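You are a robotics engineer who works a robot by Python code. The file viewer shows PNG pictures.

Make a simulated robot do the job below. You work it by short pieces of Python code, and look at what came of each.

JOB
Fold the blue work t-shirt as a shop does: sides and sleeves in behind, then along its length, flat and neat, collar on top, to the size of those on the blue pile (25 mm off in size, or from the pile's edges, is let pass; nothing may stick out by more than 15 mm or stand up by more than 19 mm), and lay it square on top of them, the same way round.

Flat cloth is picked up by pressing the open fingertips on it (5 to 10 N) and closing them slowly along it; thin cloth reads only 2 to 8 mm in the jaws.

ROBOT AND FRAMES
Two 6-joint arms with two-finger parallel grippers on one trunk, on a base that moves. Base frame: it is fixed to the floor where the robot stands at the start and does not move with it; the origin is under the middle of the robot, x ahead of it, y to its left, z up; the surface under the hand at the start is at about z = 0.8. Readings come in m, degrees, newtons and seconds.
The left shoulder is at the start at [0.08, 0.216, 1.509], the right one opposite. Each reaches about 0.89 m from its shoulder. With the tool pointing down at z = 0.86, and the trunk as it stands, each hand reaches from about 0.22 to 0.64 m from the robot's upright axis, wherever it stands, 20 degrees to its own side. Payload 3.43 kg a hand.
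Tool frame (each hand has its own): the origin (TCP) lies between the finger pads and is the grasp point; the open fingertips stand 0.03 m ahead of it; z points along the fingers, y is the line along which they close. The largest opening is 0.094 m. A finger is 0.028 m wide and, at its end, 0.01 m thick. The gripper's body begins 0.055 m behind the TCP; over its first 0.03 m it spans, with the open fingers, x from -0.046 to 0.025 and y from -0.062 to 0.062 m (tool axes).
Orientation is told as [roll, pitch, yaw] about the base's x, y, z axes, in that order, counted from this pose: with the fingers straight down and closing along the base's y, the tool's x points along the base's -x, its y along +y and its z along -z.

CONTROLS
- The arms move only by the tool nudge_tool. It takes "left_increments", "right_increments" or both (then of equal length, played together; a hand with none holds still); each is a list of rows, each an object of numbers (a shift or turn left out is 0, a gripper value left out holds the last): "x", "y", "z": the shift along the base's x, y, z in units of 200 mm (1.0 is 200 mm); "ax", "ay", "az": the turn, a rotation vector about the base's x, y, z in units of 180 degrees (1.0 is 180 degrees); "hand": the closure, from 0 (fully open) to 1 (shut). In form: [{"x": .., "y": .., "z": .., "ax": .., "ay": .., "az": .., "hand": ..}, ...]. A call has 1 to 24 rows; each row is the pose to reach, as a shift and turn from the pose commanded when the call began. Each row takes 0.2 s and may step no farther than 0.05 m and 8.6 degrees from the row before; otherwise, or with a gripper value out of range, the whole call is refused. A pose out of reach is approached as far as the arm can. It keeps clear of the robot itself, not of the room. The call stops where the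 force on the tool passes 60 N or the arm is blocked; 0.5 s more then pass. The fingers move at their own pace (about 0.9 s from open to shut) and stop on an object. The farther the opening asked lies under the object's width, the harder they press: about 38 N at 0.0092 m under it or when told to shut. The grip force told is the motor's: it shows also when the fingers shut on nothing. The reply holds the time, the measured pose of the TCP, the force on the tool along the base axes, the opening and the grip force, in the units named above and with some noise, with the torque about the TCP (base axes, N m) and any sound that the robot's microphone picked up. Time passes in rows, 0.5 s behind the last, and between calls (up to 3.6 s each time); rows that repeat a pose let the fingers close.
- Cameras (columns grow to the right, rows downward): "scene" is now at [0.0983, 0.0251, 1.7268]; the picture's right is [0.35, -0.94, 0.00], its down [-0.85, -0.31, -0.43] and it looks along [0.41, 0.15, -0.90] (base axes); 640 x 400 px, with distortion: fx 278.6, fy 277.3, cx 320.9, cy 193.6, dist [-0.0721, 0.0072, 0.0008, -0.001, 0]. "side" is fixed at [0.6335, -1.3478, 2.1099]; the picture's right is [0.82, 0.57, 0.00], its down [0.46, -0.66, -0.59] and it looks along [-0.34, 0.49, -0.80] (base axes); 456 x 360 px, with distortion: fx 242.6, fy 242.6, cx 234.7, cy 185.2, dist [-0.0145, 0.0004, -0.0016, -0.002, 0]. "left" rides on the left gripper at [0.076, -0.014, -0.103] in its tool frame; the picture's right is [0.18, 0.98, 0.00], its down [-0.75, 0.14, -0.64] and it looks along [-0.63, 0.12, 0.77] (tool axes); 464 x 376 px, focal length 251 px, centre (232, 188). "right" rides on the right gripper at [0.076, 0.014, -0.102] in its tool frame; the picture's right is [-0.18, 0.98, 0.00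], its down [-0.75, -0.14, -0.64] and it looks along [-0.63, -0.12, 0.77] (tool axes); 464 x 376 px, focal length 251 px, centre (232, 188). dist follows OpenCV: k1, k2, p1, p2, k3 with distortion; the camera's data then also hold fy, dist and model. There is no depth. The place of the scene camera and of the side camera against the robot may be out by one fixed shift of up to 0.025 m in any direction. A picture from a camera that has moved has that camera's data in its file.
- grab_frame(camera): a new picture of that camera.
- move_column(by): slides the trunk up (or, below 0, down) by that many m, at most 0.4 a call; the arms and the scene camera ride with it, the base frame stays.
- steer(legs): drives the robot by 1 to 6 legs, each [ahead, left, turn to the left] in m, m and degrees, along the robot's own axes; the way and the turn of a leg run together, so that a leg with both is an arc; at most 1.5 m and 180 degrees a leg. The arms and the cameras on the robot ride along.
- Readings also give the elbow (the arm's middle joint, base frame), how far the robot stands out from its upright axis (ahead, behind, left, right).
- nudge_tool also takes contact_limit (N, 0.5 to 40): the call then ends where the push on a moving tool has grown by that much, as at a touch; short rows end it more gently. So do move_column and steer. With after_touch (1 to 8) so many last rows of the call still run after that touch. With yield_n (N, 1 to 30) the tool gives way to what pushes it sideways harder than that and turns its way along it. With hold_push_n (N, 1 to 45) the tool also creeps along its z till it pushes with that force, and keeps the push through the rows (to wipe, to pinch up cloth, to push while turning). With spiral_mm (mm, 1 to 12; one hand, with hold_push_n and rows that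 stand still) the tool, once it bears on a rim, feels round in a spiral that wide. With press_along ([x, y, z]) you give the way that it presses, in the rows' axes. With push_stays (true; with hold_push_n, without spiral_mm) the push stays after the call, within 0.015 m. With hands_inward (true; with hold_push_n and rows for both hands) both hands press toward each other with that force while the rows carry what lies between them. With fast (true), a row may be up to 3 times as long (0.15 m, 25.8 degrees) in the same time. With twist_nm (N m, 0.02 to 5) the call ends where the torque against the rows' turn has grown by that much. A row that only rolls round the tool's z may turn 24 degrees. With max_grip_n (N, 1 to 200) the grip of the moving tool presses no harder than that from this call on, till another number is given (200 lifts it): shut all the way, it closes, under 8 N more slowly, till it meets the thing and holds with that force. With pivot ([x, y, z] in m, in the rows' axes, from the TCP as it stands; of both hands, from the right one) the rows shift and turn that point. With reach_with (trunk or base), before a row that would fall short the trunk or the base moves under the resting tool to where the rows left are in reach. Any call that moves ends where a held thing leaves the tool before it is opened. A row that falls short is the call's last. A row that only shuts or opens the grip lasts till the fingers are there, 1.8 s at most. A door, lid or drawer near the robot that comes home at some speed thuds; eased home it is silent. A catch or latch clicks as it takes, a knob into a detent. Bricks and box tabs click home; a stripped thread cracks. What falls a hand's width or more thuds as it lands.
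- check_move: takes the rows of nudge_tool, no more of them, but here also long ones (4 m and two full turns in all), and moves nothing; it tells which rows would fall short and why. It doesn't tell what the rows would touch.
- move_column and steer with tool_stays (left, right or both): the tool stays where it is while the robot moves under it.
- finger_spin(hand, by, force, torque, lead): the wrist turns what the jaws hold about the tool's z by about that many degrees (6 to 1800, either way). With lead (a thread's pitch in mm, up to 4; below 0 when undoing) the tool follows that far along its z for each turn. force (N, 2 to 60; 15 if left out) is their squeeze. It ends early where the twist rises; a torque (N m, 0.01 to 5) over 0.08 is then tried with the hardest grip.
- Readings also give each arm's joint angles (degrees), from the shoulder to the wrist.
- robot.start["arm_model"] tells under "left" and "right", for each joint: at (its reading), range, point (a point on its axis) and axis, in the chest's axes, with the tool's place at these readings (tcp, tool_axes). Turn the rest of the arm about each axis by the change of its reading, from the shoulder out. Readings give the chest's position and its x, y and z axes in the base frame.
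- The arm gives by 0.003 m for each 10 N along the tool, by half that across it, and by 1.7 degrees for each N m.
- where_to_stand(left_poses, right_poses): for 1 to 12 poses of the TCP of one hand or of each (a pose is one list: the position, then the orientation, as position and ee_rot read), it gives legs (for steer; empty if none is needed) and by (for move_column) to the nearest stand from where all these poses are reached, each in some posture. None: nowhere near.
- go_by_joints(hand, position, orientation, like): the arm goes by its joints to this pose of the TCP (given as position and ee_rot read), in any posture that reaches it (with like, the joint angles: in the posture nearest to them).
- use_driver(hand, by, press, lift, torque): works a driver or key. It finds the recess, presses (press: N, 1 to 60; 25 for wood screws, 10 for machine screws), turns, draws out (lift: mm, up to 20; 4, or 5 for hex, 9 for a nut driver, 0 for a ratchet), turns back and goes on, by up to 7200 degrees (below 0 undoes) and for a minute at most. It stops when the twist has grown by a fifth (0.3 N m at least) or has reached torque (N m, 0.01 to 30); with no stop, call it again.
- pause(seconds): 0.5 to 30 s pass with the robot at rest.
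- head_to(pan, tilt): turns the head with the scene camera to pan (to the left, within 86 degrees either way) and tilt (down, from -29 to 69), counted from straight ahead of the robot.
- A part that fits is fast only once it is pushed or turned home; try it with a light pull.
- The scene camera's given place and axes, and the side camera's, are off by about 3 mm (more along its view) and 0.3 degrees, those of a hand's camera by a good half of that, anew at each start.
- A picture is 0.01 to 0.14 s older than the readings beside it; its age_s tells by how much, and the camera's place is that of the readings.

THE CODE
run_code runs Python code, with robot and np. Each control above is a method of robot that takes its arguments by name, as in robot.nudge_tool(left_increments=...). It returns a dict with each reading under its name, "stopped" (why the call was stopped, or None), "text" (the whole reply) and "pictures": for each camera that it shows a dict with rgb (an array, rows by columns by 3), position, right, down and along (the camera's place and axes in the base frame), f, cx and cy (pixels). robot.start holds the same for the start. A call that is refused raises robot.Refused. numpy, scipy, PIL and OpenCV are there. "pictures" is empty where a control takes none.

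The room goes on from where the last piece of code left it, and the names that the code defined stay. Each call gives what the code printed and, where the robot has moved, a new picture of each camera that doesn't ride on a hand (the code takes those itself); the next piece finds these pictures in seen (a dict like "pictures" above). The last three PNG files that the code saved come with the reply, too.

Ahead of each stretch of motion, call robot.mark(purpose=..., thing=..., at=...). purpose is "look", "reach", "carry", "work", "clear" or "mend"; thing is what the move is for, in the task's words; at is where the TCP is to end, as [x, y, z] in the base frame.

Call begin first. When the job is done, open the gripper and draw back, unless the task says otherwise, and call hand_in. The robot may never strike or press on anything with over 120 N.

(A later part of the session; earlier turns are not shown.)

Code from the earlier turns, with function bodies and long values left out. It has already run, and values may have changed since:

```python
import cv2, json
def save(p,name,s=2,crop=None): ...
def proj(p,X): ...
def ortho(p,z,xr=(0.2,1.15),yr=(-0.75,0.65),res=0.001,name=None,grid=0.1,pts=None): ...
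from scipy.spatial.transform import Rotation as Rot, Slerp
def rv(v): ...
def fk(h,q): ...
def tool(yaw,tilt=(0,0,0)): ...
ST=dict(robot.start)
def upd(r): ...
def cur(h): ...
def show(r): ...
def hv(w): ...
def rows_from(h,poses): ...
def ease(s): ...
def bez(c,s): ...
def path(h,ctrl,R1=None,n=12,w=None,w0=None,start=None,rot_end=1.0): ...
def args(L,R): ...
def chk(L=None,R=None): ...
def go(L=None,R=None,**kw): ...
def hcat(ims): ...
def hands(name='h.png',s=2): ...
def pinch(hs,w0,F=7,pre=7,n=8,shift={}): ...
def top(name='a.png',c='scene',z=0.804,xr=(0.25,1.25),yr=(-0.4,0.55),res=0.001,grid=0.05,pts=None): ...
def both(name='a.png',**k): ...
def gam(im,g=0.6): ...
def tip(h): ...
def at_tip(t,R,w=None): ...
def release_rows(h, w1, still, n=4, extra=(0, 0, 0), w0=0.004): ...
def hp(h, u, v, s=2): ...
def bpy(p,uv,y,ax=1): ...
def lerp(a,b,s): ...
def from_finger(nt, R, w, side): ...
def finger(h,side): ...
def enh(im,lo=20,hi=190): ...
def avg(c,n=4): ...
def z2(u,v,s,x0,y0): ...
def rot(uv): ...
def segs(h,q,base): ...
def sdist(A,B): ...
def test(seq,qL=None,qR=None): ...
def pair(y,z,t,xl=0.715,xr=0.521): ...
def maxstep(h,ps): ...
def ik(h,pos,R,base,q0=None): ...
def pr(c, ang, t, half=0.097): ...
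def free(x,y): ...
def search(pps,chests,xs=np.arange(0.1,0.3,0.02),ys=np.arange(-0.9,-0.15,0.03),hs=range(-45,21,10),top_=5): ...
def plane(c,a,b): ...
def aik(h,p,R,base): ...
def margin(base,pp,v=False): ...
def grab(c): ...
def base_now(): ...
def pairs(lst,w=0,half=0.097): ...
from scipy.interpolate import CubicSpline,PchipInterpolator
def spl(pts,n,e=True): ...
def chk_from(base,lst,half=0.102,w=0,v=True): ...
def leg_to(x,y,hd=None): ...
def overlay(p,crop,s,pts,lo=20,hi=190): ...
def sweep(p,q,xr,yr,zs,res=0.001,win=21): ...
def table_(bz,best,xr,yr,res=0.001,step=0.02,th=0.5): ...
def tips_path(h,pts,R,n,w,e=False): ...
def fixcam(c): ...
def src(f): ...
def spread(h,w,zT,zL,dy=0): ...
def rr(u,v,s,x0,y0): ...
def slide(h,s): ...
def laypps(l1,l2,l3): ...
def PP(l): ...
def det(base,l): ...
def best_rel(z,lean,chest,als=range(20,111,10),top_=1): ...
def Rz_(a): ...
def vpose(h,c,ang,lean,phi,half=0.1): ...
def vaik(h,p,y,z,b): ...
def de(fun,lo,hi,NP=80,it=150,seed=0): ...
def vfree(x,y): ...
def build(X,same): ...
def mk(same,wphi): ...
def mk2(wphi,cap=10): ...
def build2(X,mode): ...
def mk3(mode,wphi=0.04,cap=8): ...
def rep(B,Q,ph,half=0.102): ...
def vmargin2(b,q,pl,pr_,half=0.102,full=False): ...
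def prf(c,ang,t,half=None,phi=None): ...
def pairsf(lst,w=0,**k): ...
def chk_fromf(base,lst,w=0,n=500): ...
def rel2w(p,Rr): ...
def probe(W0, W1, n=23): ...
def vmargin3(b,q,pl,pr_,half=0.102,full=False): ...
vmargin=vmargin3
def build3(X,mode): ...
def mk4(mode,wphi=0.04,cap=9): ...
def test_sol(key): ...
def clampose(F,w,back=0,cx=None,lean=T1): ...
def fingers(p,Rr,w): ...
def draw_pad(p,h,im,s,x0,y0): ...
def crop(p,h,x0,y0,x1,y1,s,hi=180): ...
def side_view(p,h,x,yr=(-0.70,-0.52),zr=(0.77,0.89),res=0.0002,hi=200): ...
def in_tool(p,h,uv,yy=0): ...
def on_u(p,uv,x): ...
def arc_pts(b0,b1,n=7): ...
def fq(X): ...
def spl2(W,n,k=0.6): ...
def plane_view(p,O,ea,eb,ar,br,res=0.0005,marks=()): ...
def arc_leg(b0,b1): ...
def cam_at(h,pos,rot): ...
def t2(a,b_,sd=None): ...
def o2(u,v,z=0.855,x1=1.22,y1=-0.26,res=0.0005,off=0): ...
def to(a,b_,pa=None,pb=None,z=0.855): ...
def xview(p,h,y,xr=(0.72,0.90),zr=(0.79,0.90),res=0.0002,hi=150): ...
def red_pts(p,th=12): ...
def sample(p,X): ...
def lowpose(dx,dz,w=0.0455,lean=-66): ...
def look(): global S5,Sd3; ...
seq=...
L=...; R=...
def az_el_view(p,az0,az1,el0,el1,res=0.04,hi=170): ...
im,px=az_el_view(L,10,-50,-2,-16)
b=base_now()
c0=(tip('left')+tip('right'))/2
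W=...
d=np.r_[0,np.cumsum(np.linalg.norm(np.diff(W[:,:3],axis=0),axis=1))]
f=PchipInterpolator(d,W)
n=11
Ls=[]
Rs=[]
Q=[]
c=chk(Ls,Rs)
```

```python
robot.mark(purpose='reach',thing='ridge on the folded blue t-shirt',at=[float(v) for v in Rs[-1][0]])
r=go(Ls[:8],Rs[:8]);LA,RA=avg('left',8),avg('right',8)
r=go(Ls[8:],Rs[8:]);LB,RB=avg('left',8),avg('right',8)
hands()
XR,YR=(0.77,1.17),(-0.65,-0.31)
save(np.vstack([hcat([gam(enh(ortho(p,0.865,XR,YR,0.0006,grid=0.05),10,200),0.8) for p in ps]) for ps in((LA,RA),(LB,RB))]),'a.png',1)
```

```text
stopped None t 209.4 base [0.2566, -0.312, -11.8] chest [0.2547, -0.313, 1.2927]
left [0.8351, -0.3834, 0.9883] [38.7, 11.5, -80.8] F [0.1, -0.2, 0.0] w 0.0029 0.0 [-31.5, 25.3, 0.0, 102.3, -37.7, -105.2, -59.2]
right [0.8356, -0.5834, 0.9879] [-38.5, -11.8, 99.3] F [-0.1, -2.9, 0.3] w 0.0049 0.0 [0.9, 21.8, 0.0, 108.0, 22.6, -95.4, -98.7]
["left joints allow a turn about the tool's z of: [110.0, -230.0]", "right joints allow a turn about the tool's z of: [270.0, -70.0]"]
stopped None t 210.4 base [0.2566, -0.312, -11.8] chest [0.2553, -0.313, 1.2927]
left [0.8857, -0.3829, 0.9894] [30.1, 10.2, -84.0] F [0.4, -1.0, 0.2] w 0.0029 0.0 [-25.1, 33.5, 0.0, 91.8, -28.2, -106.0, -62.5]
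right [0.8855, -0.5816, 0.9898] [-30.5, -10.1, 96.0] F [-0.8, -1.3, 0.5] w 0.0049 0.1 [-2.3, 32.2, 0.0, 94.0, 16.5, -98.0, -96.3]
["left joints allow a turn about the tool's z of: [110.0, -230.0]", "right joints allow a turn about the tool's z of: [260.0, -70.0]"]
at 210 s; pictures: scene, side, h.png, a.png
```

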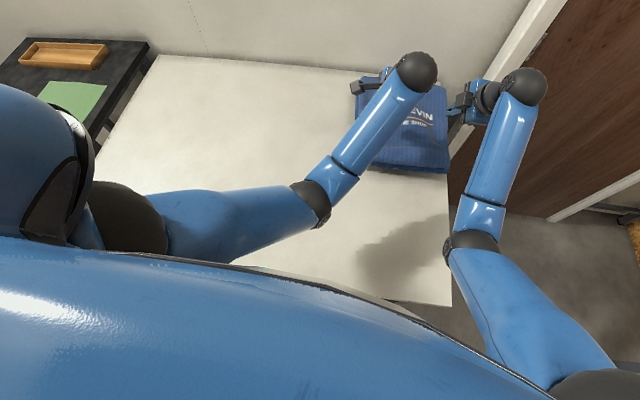

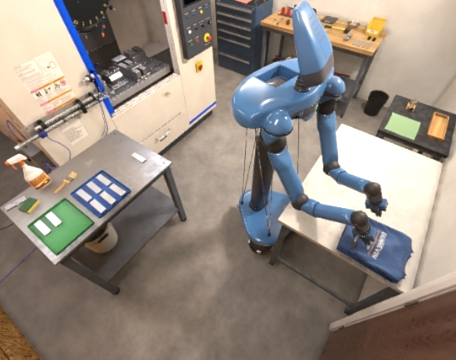

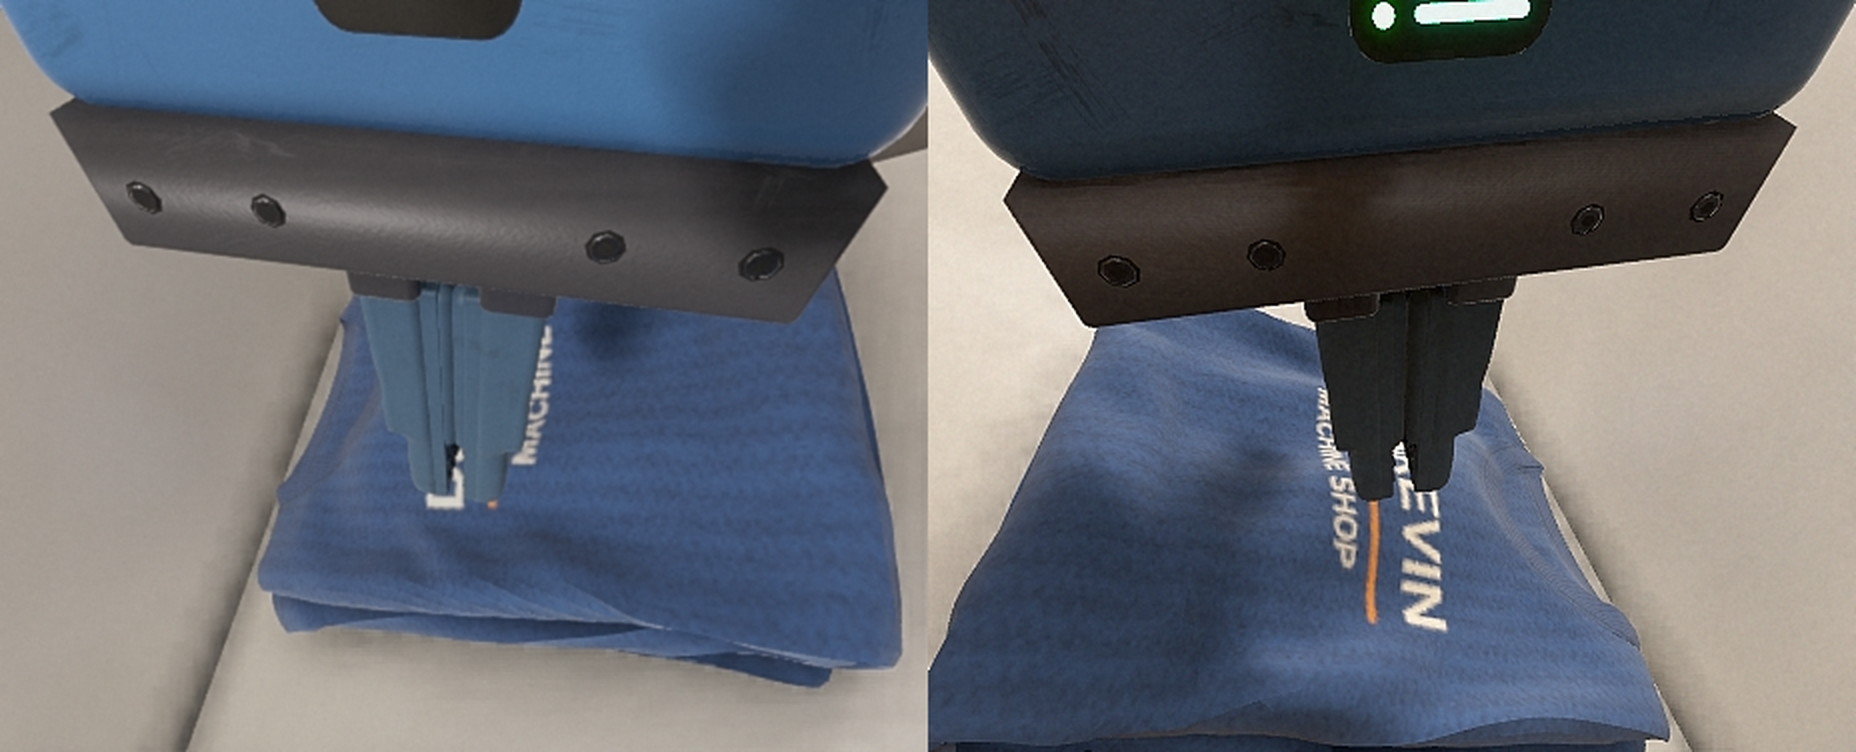

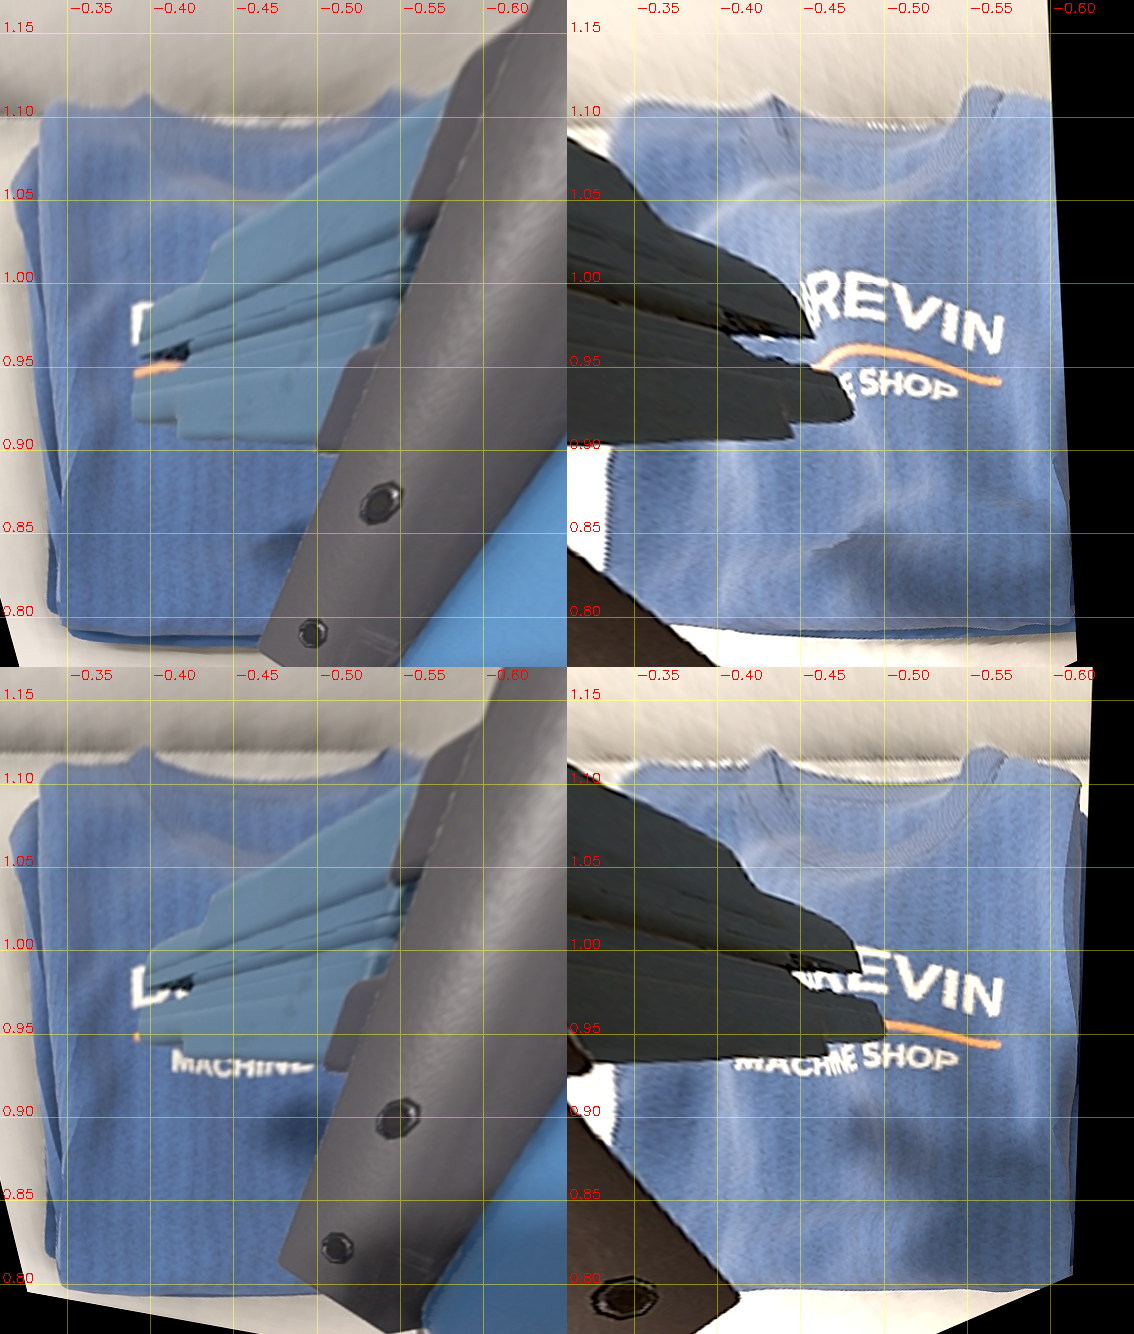

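```python
XR,YR=(0.78,1.16),(-0.63,-0.33)
def sweep2(p,q,xr,yr,zs,res=0.0007,win=23):
    C=[]
    for z in zs:
        A=cv2.cvtColor(ortho(p,z,xr,yr,res,grid=0),cv2.COLOR_RGB2GRAY).astype(np.float32);B=cv2.cvtColor(ortho(q,z,xr,yr,res,grid=0),cv2.COLOR_RGB2GRAY).astype(np.float32)
        ok=cv2.erode(((A>0)&(B>0)).astype(np.uint8),np.ones((win,win)))
        hpf=lambda I:cv2.GaussianBlur(I,(0,0),0.9)-cv2.GaussianBlur(I,(0,0),3.5)
        A=hpf(A);B=hpf(B);bl=lambda I:cv2.blur(I,(win,win))
        C.append(bl(A*B)/np.sqrt(bl(A*A)*bl(B*B)+1e-6)*ok)
    C=np.array(C);return zs[C.argmax(0)],C.max(0)
def tab(bz,best,xr,yr,res=0.0007,sx=0.02,sy=0.015,th=0.55):
    ys=np.arange(yr[1]-sy/2,yr[0],-sy);print('     '+' '.join('%4d'%round(-y*1000) for y in ys))
    for x in np.arange(xr[1]-sx/2,xr[0],-sx):
        i=int((xr[1]-x)/res);row=[]
        for y in ys:
            j=int((yr[1]-y)/res);zz=bz[max(0,i-5):i+6,max(0,j-5):j+6];bb=best[max(0,i-5):i+6,max(0,j-5):j+6]>th
            row.append('%4d'%round((np.median(zz[bb])-0.8)*1000) if bb.mean()>0.4 else '   .')
        print('%4.2f '%x+' '.join(row))
zs=np.arange(0.835,0.895,0.001)
HL=sweep2(LA,LB,XR,YR,zs);HR=sweep2(RA,RB,XR,YR,zs)
print('left cam');tab(*HL,XR,YR);print('right cam');tab(*HR,XR,YR)
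```

```text
left cam
      338  353  368  383  398  413  428  443  458  473  488  503  518  533  548  563  578  593  608  623
1.15    .    .   45   42   41   39   38    .   36    .    .    .    .   36   44   41   50   65   45    .
1.13   40   52   46   45   44   44   42   39   39   40   40   39   39   39   47   58   75    .   67   85
1.11   43   56    .   53   50    .   45   45   44   45   43   46   48   55    .    .   79   76    .   77
1.09   49   65   61   56   53   51   52   49   49   49   48   49   53   59   60    .    .    .   50    .
1.07   60   66   61   56   55   57   56   54   38   40   46   46   56    .    .    .    .    .    .   43
1.05   63   66   56   56   58   61   63   62   38    .    .   92    .    .    .    .    .    .    .    .
1.03   67   66   58   58   60   61   63    .    .    .    .    .    .    .    .    .    .    .    .   88
1.01   50   68   59   59   58    .    .    .    .    .    .   45   77   52    .    .    .    .    .   83
0.99   89   68   63   58   56   49    .    .    .    .    .    .    .    .    .    .    .    .    .   53
0.97   67   69   66   59   71    .    .   47   55   62   95    .    .    .    .    .    .    .    .   50
0.95   55   70   63   58   58    .    .    .    .    .    .    .    .    .    .    .    .    .    .    .
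0.93   62   70   67   58   95    .    .    .    .    .    .    .    .    .    .    .    .    .    .    .
0.91   55   70   70   58   58   60    .    .    .    .    .    .    .    .    .    .    .    .    .    .
0.89   52   71   65   58   58   61   63   59   56   56   56    .    .    .    .    .    .    .    .   83
0.87   35   70   65   58   58   59   61   59   56   56   58    .    .    .    .    .    .    .   90   53
0.85   35   68   63   60   58   59   60   58   57   56    .    .    .    .    .    .    .   90   58   55
0.83   35   68   65   62   61   62   64   64   65   64   45   41    .    .    .    .   66   62   67    .
0.81    .   47   67   65   63   64   66   66   64   62    .    .   94    .    .   72   68   70    .    .
0.79    .    .    .    .    .    .    .   45    .    .    .    .    .   84   93   83    .    .    .    .
right cam
      338  353  368  383  398  413  428  443  458  473  488  503  518  533  548  563  578  593  608  623
1.15    .   49    .    .   49   44   44    .    .    .    .    .    .    .   54   53    .    .    .    .
1.13    .   58   58   51   49   43   45   44   45   43   42   42    .    .   59    .    .    .    .    .
1.11   62   61   57   56   46    .    .   48   49   49   48    .    .    .   60   63   63    .    .    .
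1.09    .    .    .    .   55   55   52   51   50   51   52   55   56    .   63   64   65   67    .    .
1.07    .    .    .    .    .   59   59   59    .    .    .    .   61    .   62   62   62   65    .    .
1.05    .   45    .    .    .    .    .    .    .    .    .    .   64   62   61   59   59   63    .    .
1.03    .    .    .    .    .    .    .    .    .    .   70   70   67   62   59   58   58   61    .    .
1.01    .    .   75    .   58    .    .    .    .   43   40   73   69   64   58   57   57   60    .    .
0.99   77   61   54   78    .    .    .    .    .    .    .   73   71   65   59   57   57   58   88    .
0.97    .    .    .    .    .    .    .    .    .    .   74   75   70   67   61   58   61   60   90    .
0.95    .    .    .    .    .    .    .    .    .    .    .   85   72   69   61   58   62   64    .    .
0.93    .    .    .    .    .    .    .    .    .    .    .   74   74   72   66   60   61   66    .    .
0.91    .    .    .    .    .    .    .    .   58   59   62   71   73   73   70   62   61   65    .    .
0.89    .    .   64   60   60   63   64   59   57   57   60   65   67   72   72   66   61   65   78    .
0.87    .    .   62   60   60   62   63   60   57   58   61   65   68   71   73   70   64   62   77    .
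0.85    .    .    .   61   60   60   60   60    .    .    .   65   68   71   72   71   69   66   78    .
0.83    .    .    .    .   62   65   65   65   66   66   69   71   73   75   75   73   71   69   72    .
0.81    .    .    .    .    .    .   66   66   64   64   67   70   72   71   72   71   70   69    .    .
0.79    .    .    .    .   35    .    .    .    .    .    .    .    .    .    .    .    .    .    .    .
at 210 s; pictures: none, as the robot has not moved
```

```python
def presspose(h,x,y,z,lean=-30,phi=4,w=None,wcl=0.004):
    # x,y,z: the lowest edge of the shut fingertips
    Rr=prf([0,0,0],90,lean,phi=phi)[0 if h=='left' else 1][1];n=Rr[:,1]*np.sign(Rr[2,1])
    return at_tip(np.array([x,y,z])+n*(0.01+wcl/2),Rr,w)
def low(h):
    p,Rr=cur(h);n=Rr[:,1]*np.sign(Rr[2,1]);return p+0.03*Rr[:,2]-n*(0.01+ST[h+'_grip_width']/2)
def glide(h,pts,n,lean=-30,phi=4,k=0.8):
    P_=np.array([low(h)]+[np.array(p,float) for p in pts]);d=np.r_[0,np.cumsum(np.linalg.norm(np.diff(P_,axis=0),axis=1))];f=PchipInterpolator(d,P_)
    R1_=presspose(h,0,0,0,lean,phi)[1];sl=Slerp([0,1],Rot.from_matrix([cur(h)[1],R1_]));out=[]
    for i in range(1,n+1):
        Rr=sl(min(1,1.6*i/n)).as_matrix();nn=Rr[:,1]*np.sign(Rr[2,1])
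        out.append(at_tip(f(d[-1]*(k*ease(i/n)+(1-k)*i/n))+nn*(0.01+ST[h+'_grip_width']/2),Rr,None))
    return out
XP=0.935;YL,YRr=-0.372,-0.583
Ls=glide('left',[(XP-0.008,YL,0.91),(XP,YL,0.875),(XP,YL,0.850)],10)+[presspose('left',XP,YL+d,0.8495,wcl=0.003) for d in(0.001,0.0025,0.004,0.0052,0.006)]
Rs=glide('right',[(XP-0.008,YRr,0.91),(XP,YRr,0.875),(XP,YRr,0.850)],10)+[presspose('right',XP,YRr-d,0.8495,wcl=0.005) for d in(0.001,0.0025,0.004,0.0052,0.006)]
print(maxstep('left',Ls),maxstep('right',Rs));c=chk(Ls,Rs)
if 'fall short' not in c['text']:
    robot.mark(purpose='work',thing='ridge on the folded blue t-shirt',at=[float(v) for v in Rs[-1][0]])
    r=go(Ls,Rs);hands();look();print(low('left'),low('right'))
```

```text
(np.float64(0.0143), np.float64(1.25)) (np.float64(0.0143), np.float64(1.24))
every row is in reach
stopped None t 213.8 base [0.2566, -0.312, -11.8] chest [0.2548, -0.313, 1.2927]
left [0.9297, -0.3686, 0.8822] [30.4, 3.5, -87.8] F [-0.2, -2.2, 1.4] w 0.0029 0.1 [-18.8, 29.1, 0.0, 79.2, -18.7, -83.9, -60.3]
right [0.9305, -0.5911, 0.8823] [-30.1, -3.7, 92.2] F [-0.6, -1.1, 2.1] w 0.0049 0.0 [-4.8, 32.8, 0.0, 73.0, 8.0, -76.6, -98.0]
["left joints allow a turn about the tool's z of: [110.0, -230.0]", "right joints allow a turn about the tool's z of: [270.0, -70.0]"]
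[ 0.9349271  -0.36646439  0.85058957] [ 0.93469127 -0.58885962  0.85016876]
at 214 s; pictures: scene, side, h.png, a.png
```

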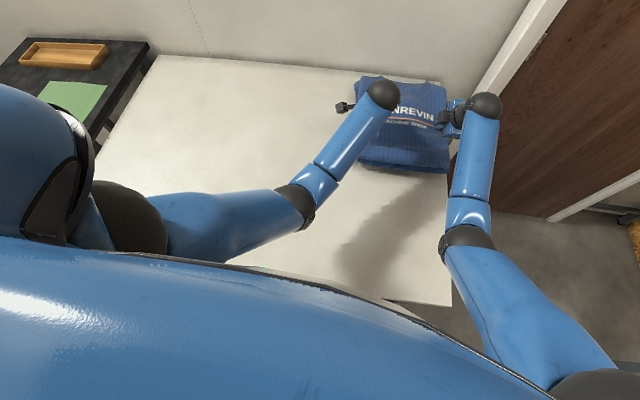

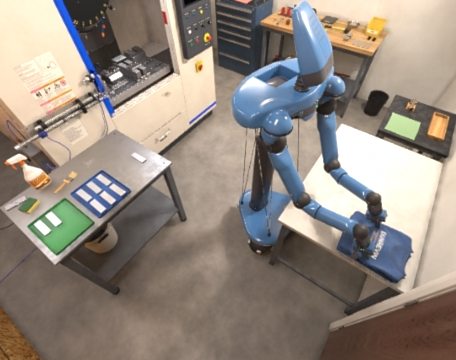

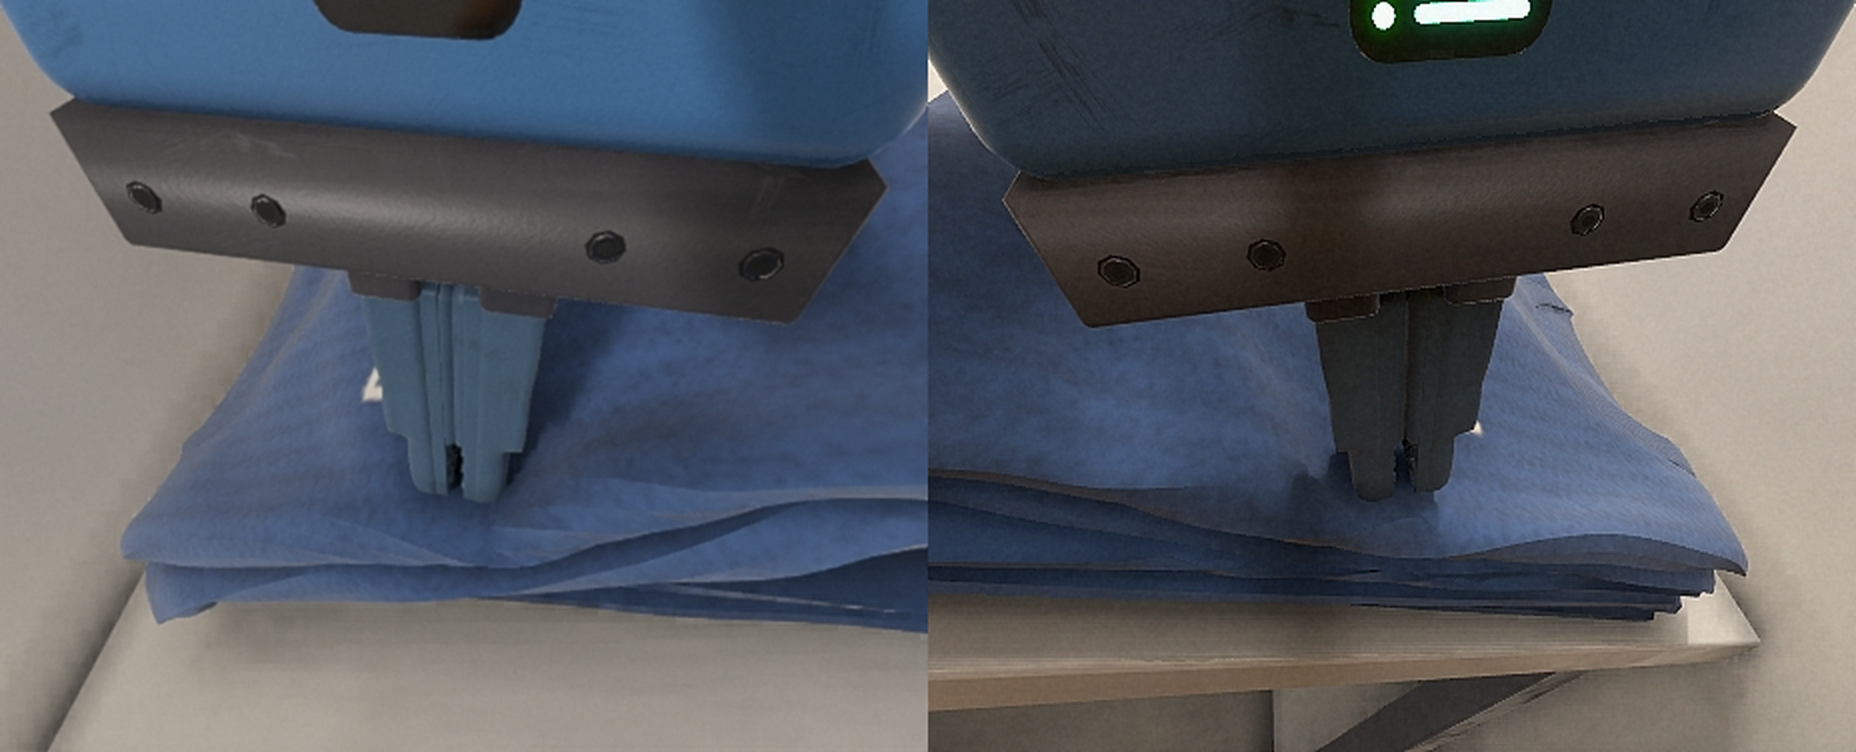

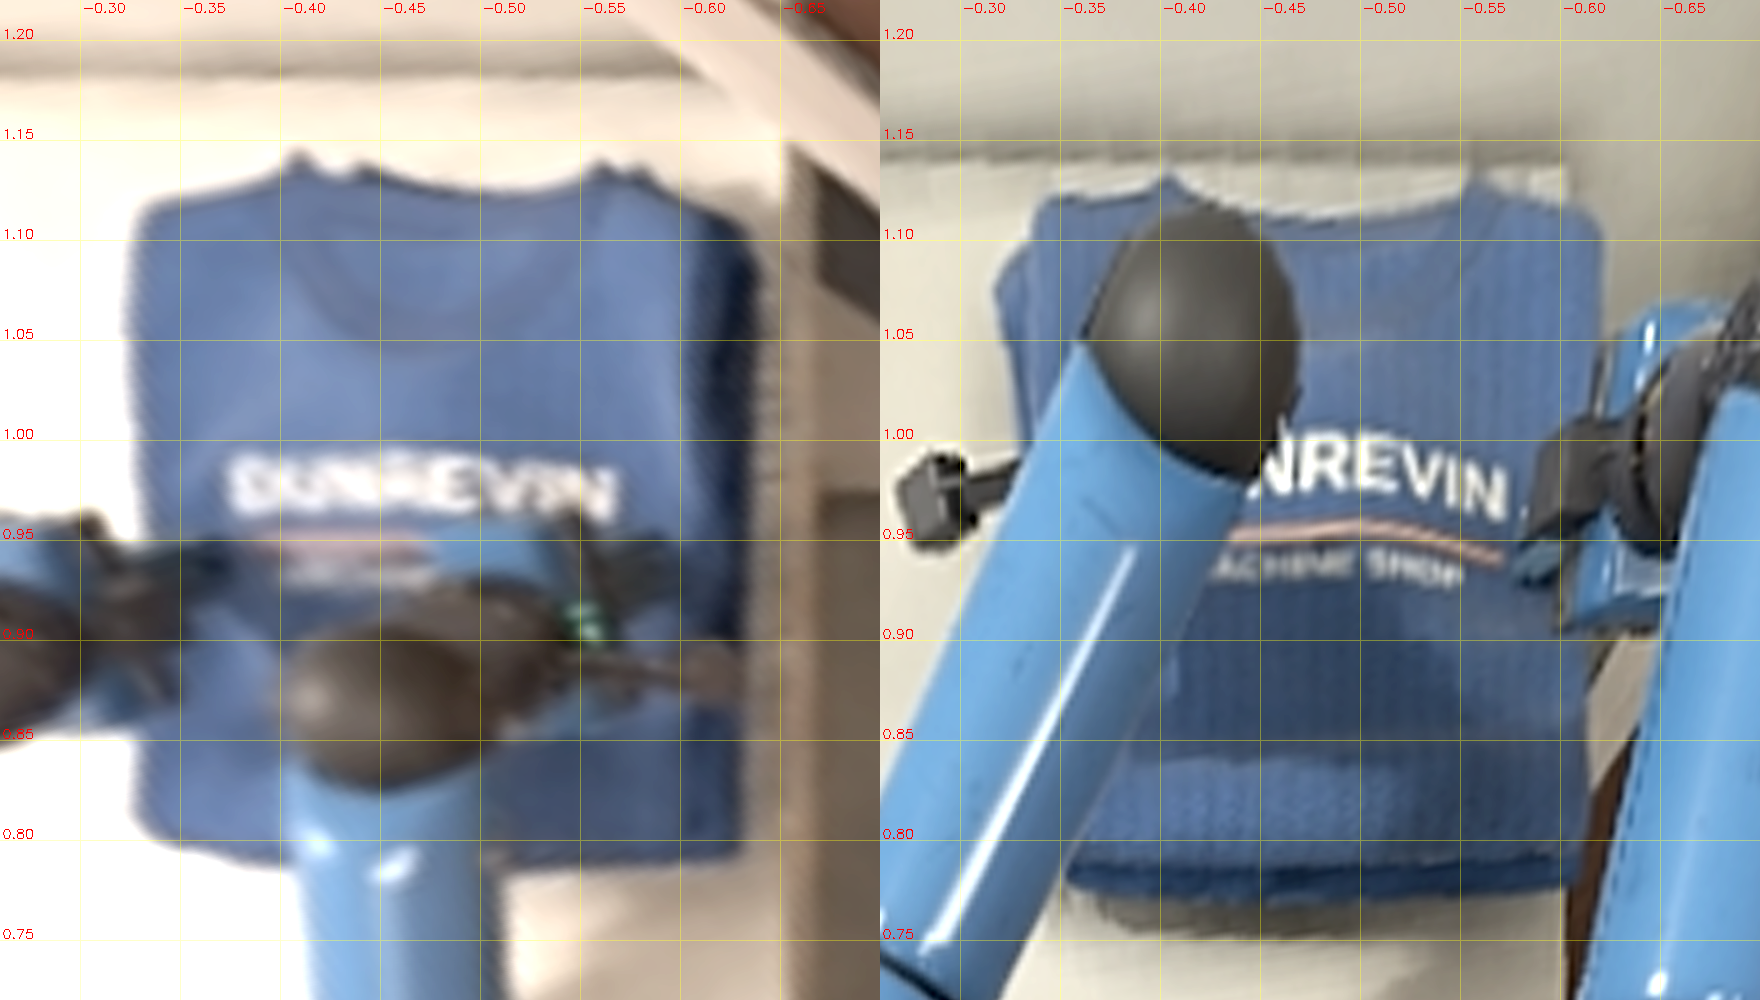

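```python
Rs=glide('right',[(0.932,-0.588,0.875),(0.915,-0.580,0.895),(0.85,-0.552,0.897),(0.833,-0.545,0.878),(0.831,-0.545,0.8495)],14,k=0.5)
Ls=glide('left',[(0.932,-0.367,0.875),(0.90,-0.37,0.925),(0.845,-0.375,0.955)],14,lean=-38,phi=8,k=0.5)
print(maxstep('left',Ls),maxstep('right',Rs));c=chk(Ls,Rs)
if 'fall short' not in c['text']:
    robot.mark(purpose='work',thing='fold of the blue t-shirt',at=[float(v) for v in Rs[-1][0]])
    r=go(Ls,Rs);hands();look();print(low('left'),low('right'))
```

```text
(np.float64(0.0125), np.float64(0.98)) (np.float64(0.0156), np.float64(0.04))
every row is in reach
stopped None t 217.0 base [0.2566, -0.312, -11.8] chest [0.2545, -0.3129, 1.2928]
left [0.8352, -0.3785, 0.985] [38.1, 6.4, -85.5] F [0.3, -0.7, -0.2] w 0.0029 0.0 [-29.0, 22.4, 0.0, 107.1, -30.8, -102.2, -61.0]
right [0.8267, -0.5476, 0.8821] [-30.2, -3.6, 91.7] F [0.3, -1.7, 2.0] w 0.0046 0.1 [-9.0, 15.7, 0.0, 100.1, 5.4, -85.9, -92.5]
["left joints allow a turn about the tool's z of: [110.0, -230.0]", "right joints allow a turn about the tool's z of: [260.0, -80.0]"]
[ 0.84440312 -0.37434603  0.95451805] [ 0.83109823 -0.54545203  0.85004798]
at 217 s; pictures: scene, side, h.png, a.png
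```

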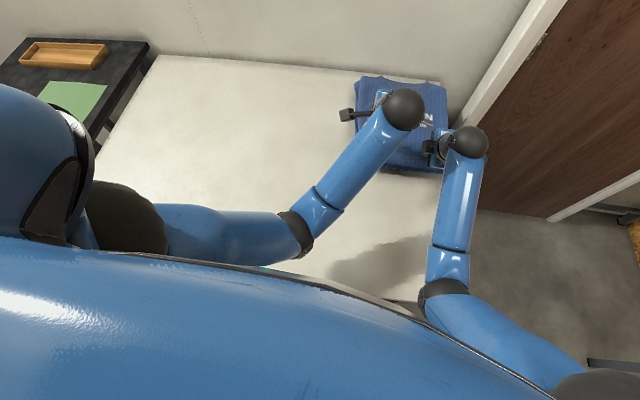

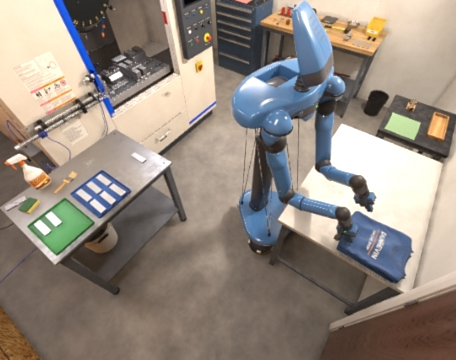

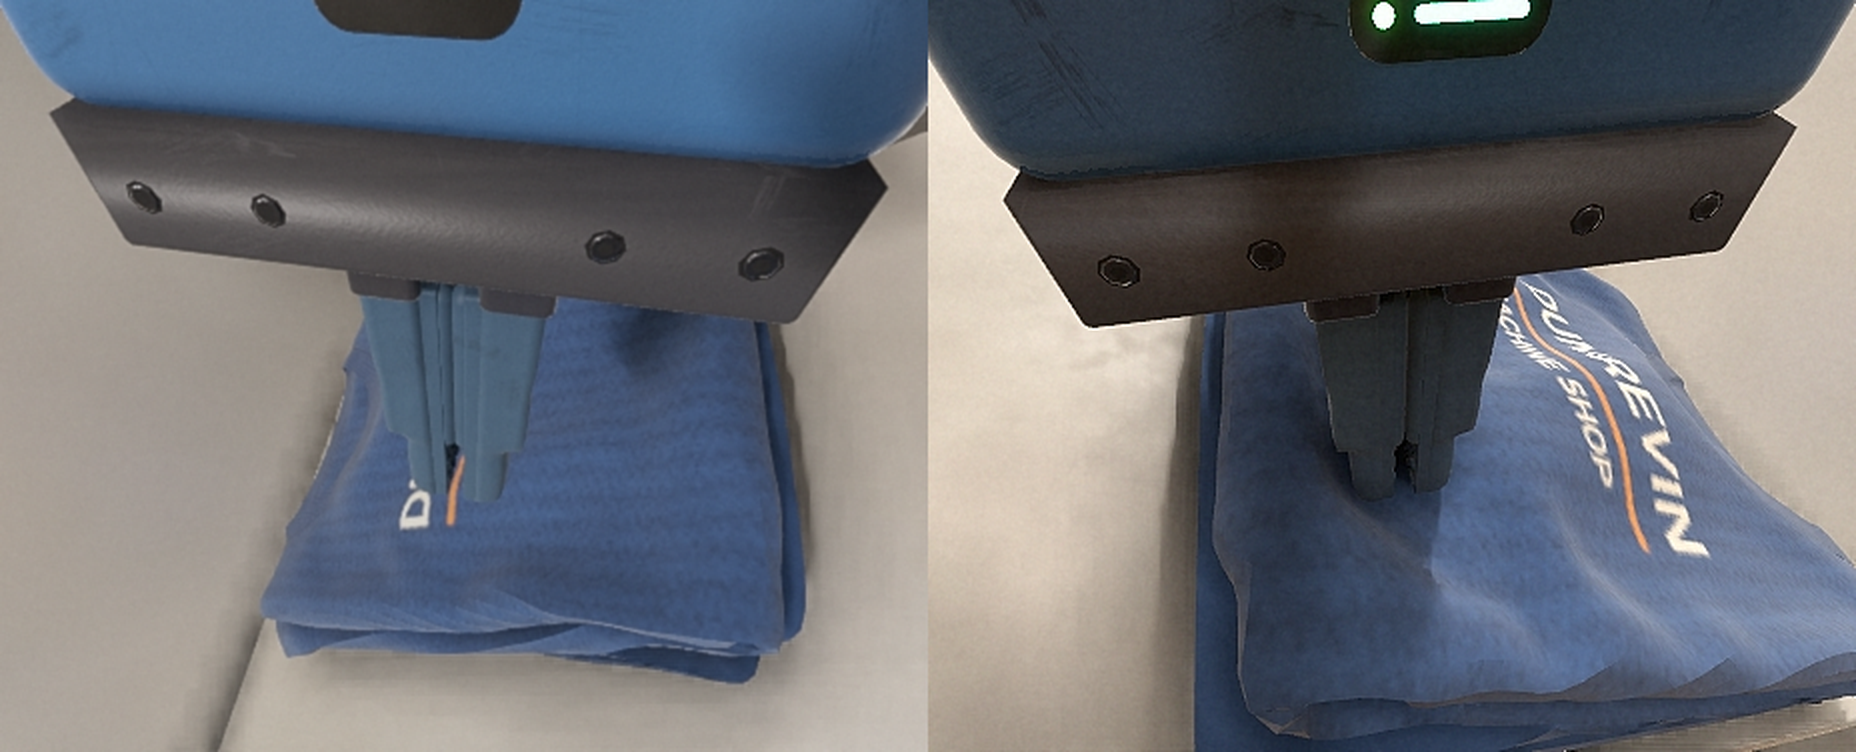

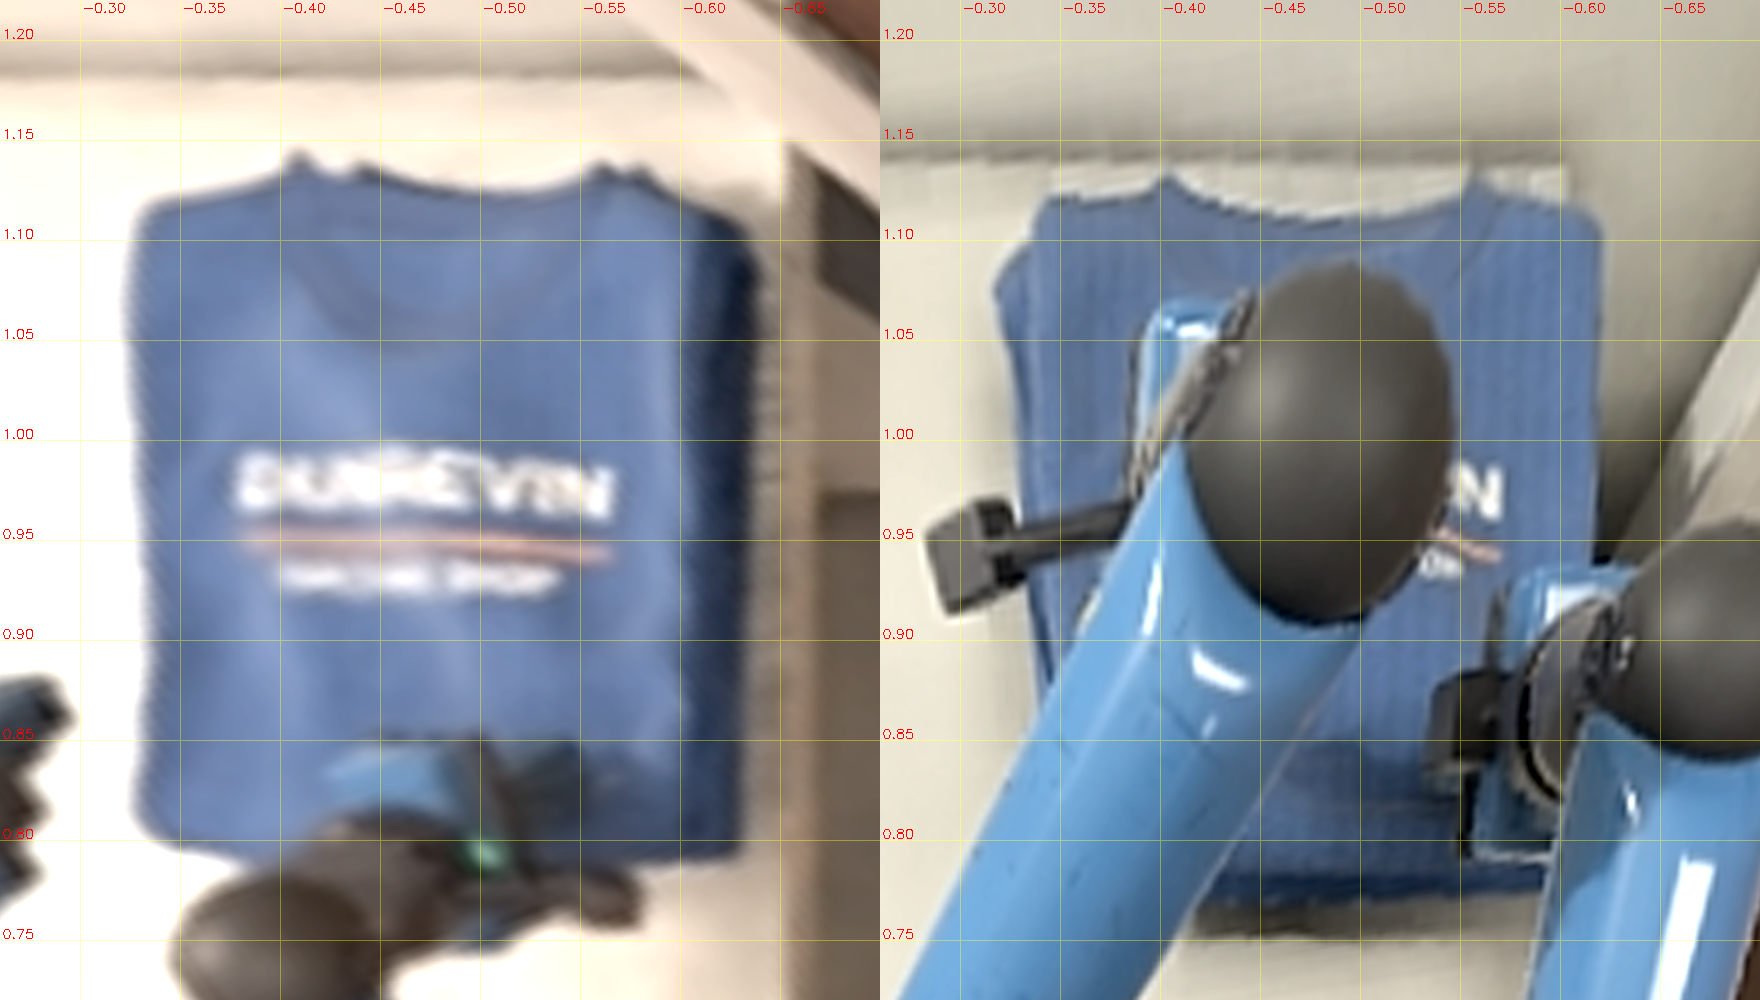

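```python
LA=avg('left',8)
Rs=glide('right',[(0.831,-0.546,0.875),(0.828,-0.552,0.925)],5,k=0.5)
robot.mark(purpose='clear',thing='folded blue t-shirt',at=[0.78,-0.57,0.985])
r=go(None,Rs);RA=avg('right',8);LA=avg('left',8)
Rs=glide('right',[(0.787,-0.562,0.955)],4,lean=-34,k=0.5);Ls=glide('left',[(0.795,-0.372,0.96)],4,lean=-42,phi=8,k=0.5)
c=chk(Ls,Rs)
r=go(Ls,Rs);LB,RB=avg('left',8),avg('right',8);hands();look()
HL=sweep2(LA,LB,XR,YR,zs);HR=sweep2(RA,RB,XR,YR,zs)
print('left cam');tab(*HL,XR,YR);print('right cam');tab(*HR,XR,YR)
```

```text
stopped None t 218.6 base [0.2566, -0.312, -11.8] chest [0.2549, -0.3129, 1.2927]
left [0.836, -0.3785, 0.9847] [38.0, 6.4, -85.5] F [0.4, -0.4, -0.3] w 0.0029 0.0 [-29.0, 22.5, 0.0, 107.0, -30.7, -102.2, -61.0]
right [0.8235, -0.5537, 0.956] [-30.1, -3.1, 92.2] F [0.6, -1.4, -0.4] w 0.0049 0.1 [-8.2, 20.3, 0.0, 108.0, 5.6, -98.4, -92.6]
["right joints allow a turn about the tool's z of: [260.0, -80.0]"]
every row is in reach
stopped None t 219.8 base [0.2566, -0.312, -11.8] chest [0.2546, -0.3131, 1.2927]
left [0.7832, -0.3768, 0.9903] [42.4, 5.7, -84.7] F [0.2, -1.1, -0.4] w 0.0029 0.1 [-34.9, 15.8, 0.0, 116.7, -36.3, -103.4, -58.3]
right [0.7811, -0.5643, 0.9867] [-33.7, -3.6, 92.3] F [-0.9, -2.4, 1.2] w 0.0049 0.1 [-5.9, 15.8, 0.0, 120.3, 7.7, -102.9, -93.2]
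["left joints allow a turn about the tool's z of: [110.0, -230.0]", "right joints allow a turn about the tool's z of: [260.0, -80.0]"]
left cam
      338  353  368  383  398  413  428  443  458  473  488  503  518  533  548  563  578  593  608  623
1.15    .    .    .   35   39   38   35   35    .    .    .   61    .   38   44   42    .   49    .   50
1.13   55   48   47   44   42   42   41   39   39    .    .   43   38   42   48   53   59   55   54    .
1.11   37   57   53   48   48   45    .   43   43   41   42   46   48   51   52   60   60    .    .    .
1.09   35   61   58   55   49   36   50   49   50   49   48   51   55   60   63    .    .    .    .   67
1.07   46   65   61   56   57   58   55   54    .   55   55   56   53    .    .    .   76    .   76    .
1.05   54   65   59   55   59   60   62   60   62    .    .    .    .    .    .    .    .    .    .    .
1.03   64   67   58   58   58   61   63   66   69   69   69    .    .    .    .    .    .    .   37    .
1.01   50   66   60   59   36   59   63   67    .    .    .    .    .    .   55   63    .    .   41    .
0.99   49   66   62   58   60   59    .    .    .    .    .    .    .    .    .    .    .    .    .    .
0.97   52   67   63   61   62   61    .    .    .   57   67   49    .   64   66    .    .    .    .    .
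0.95   49   65   59   60   61   62    .    .    .    .    .   83   60    .    .   72    .    .    .    .
0.93   50   64   58   57   58    .    .    .    .    .    .    .    .    .    .    .    .    .    .    .
0.91   53   68   63   58   59   35    .    .    .   69    .    .    .    .    .    .    .    .    .    .
0.89   51   50   64   59   58   37    .    .    .    .    .    .    .    .    .    .    .    .    .    .
0.87   44   56   66   59   59   61   63    .   55   54    .    .    .    .    .    .    .    .    .    .
0.85   35   71   65   61   60   61   62   60   57   57   57   58    .    .    .    .    .    .    .   89
0.83   42   70   66   64   63   64   65   65   63   62   59    .    .    .    .    .    .    .    .    .
0.81   87   70   68   65   64   65   66   67   66   65    .    .    .    .    .    .    .    .    .    .
0.79   50    .   49   47   48   46   45   45   45   47    .    .    .    .    .    .    .    .    .    .
right cam
      338  353  368  383  398  413  428  443  458  473  488  503  518  533  548  563  578  593  608  623
1.15   49   46   41   39   43   46   35   35   35    .    .   35   35   43   44   48   35   41   46   39
1.13   51   56   46   46   48   51   54   40   41   38   38   39   40   52   53   36   38   50   52   51
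1.11   59   60   64   56   50   41   59   63   50   51   36   48   50   53   60   40   47   50   49   39
1.09   64   66   69   72   76   54   48   68   68   61   49   48   60   61   51   45   55   57   56   43
1.07   63   64   65   78   56   56   59   57   54   52   56   58   62   70   57   50   63   66   61   51
1.05   69   70   66   56   88   93   66   69   64   64   64   67   71   62   61   56   59   63   58   61
1.03   88   71   60   61   56   59   66   74   69   74   74   74   78   65   68   74   64   61   59    .
1.01   55   42   37   61   63   53   57   61   67   69   70   84   70   55   68   67   61   60   60    .
0.99    .    .    .   46   55   65   61   64   69   77   77   80   77   69   66   60   59   61   62    .
0.97    .    .    .    .   65    .    .   62   66   71   76   78   77   73   66   62   62   60   61    .
0.95    .    .    .    .    .    .    .    .   72   66   77   77   74   71   65   60   60   62   65    .
0.93    .    .    .    .    .    .    .    .    .    .   71   75   73   71   67   62   59   60   63    .
0.91    .    .    .    .    .    .    .    .    .    .    .   79   81   72   73   63   61   63   70    .
0.89    .    .    .    .    .    .    .   93    .    .    .    .    .   71   71   68   64   65   70    .
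0.87    .    .    .    .    .    .    .    .    .    .    .    .    .   66   71   69   65   63   68    .
0.85    .    .    .    .    .    .    .    .    .    .    .    .   62   67   67   67   66   65   86    .
0.83    .    .    .    .    .    .   64   65   63   62   62   63   66   67   64   65   68   68    .    .
0.81    .    .    .    .    .    .   63   67   66   65   65   65   68   69   68   67   68   68    .    .
0.79    .    .    .    .    .   35    .   42   45   47   47   49   51   52   49    .    .    .    .    .
at 220 s; pictures: scene, side, h.png, a.png
```

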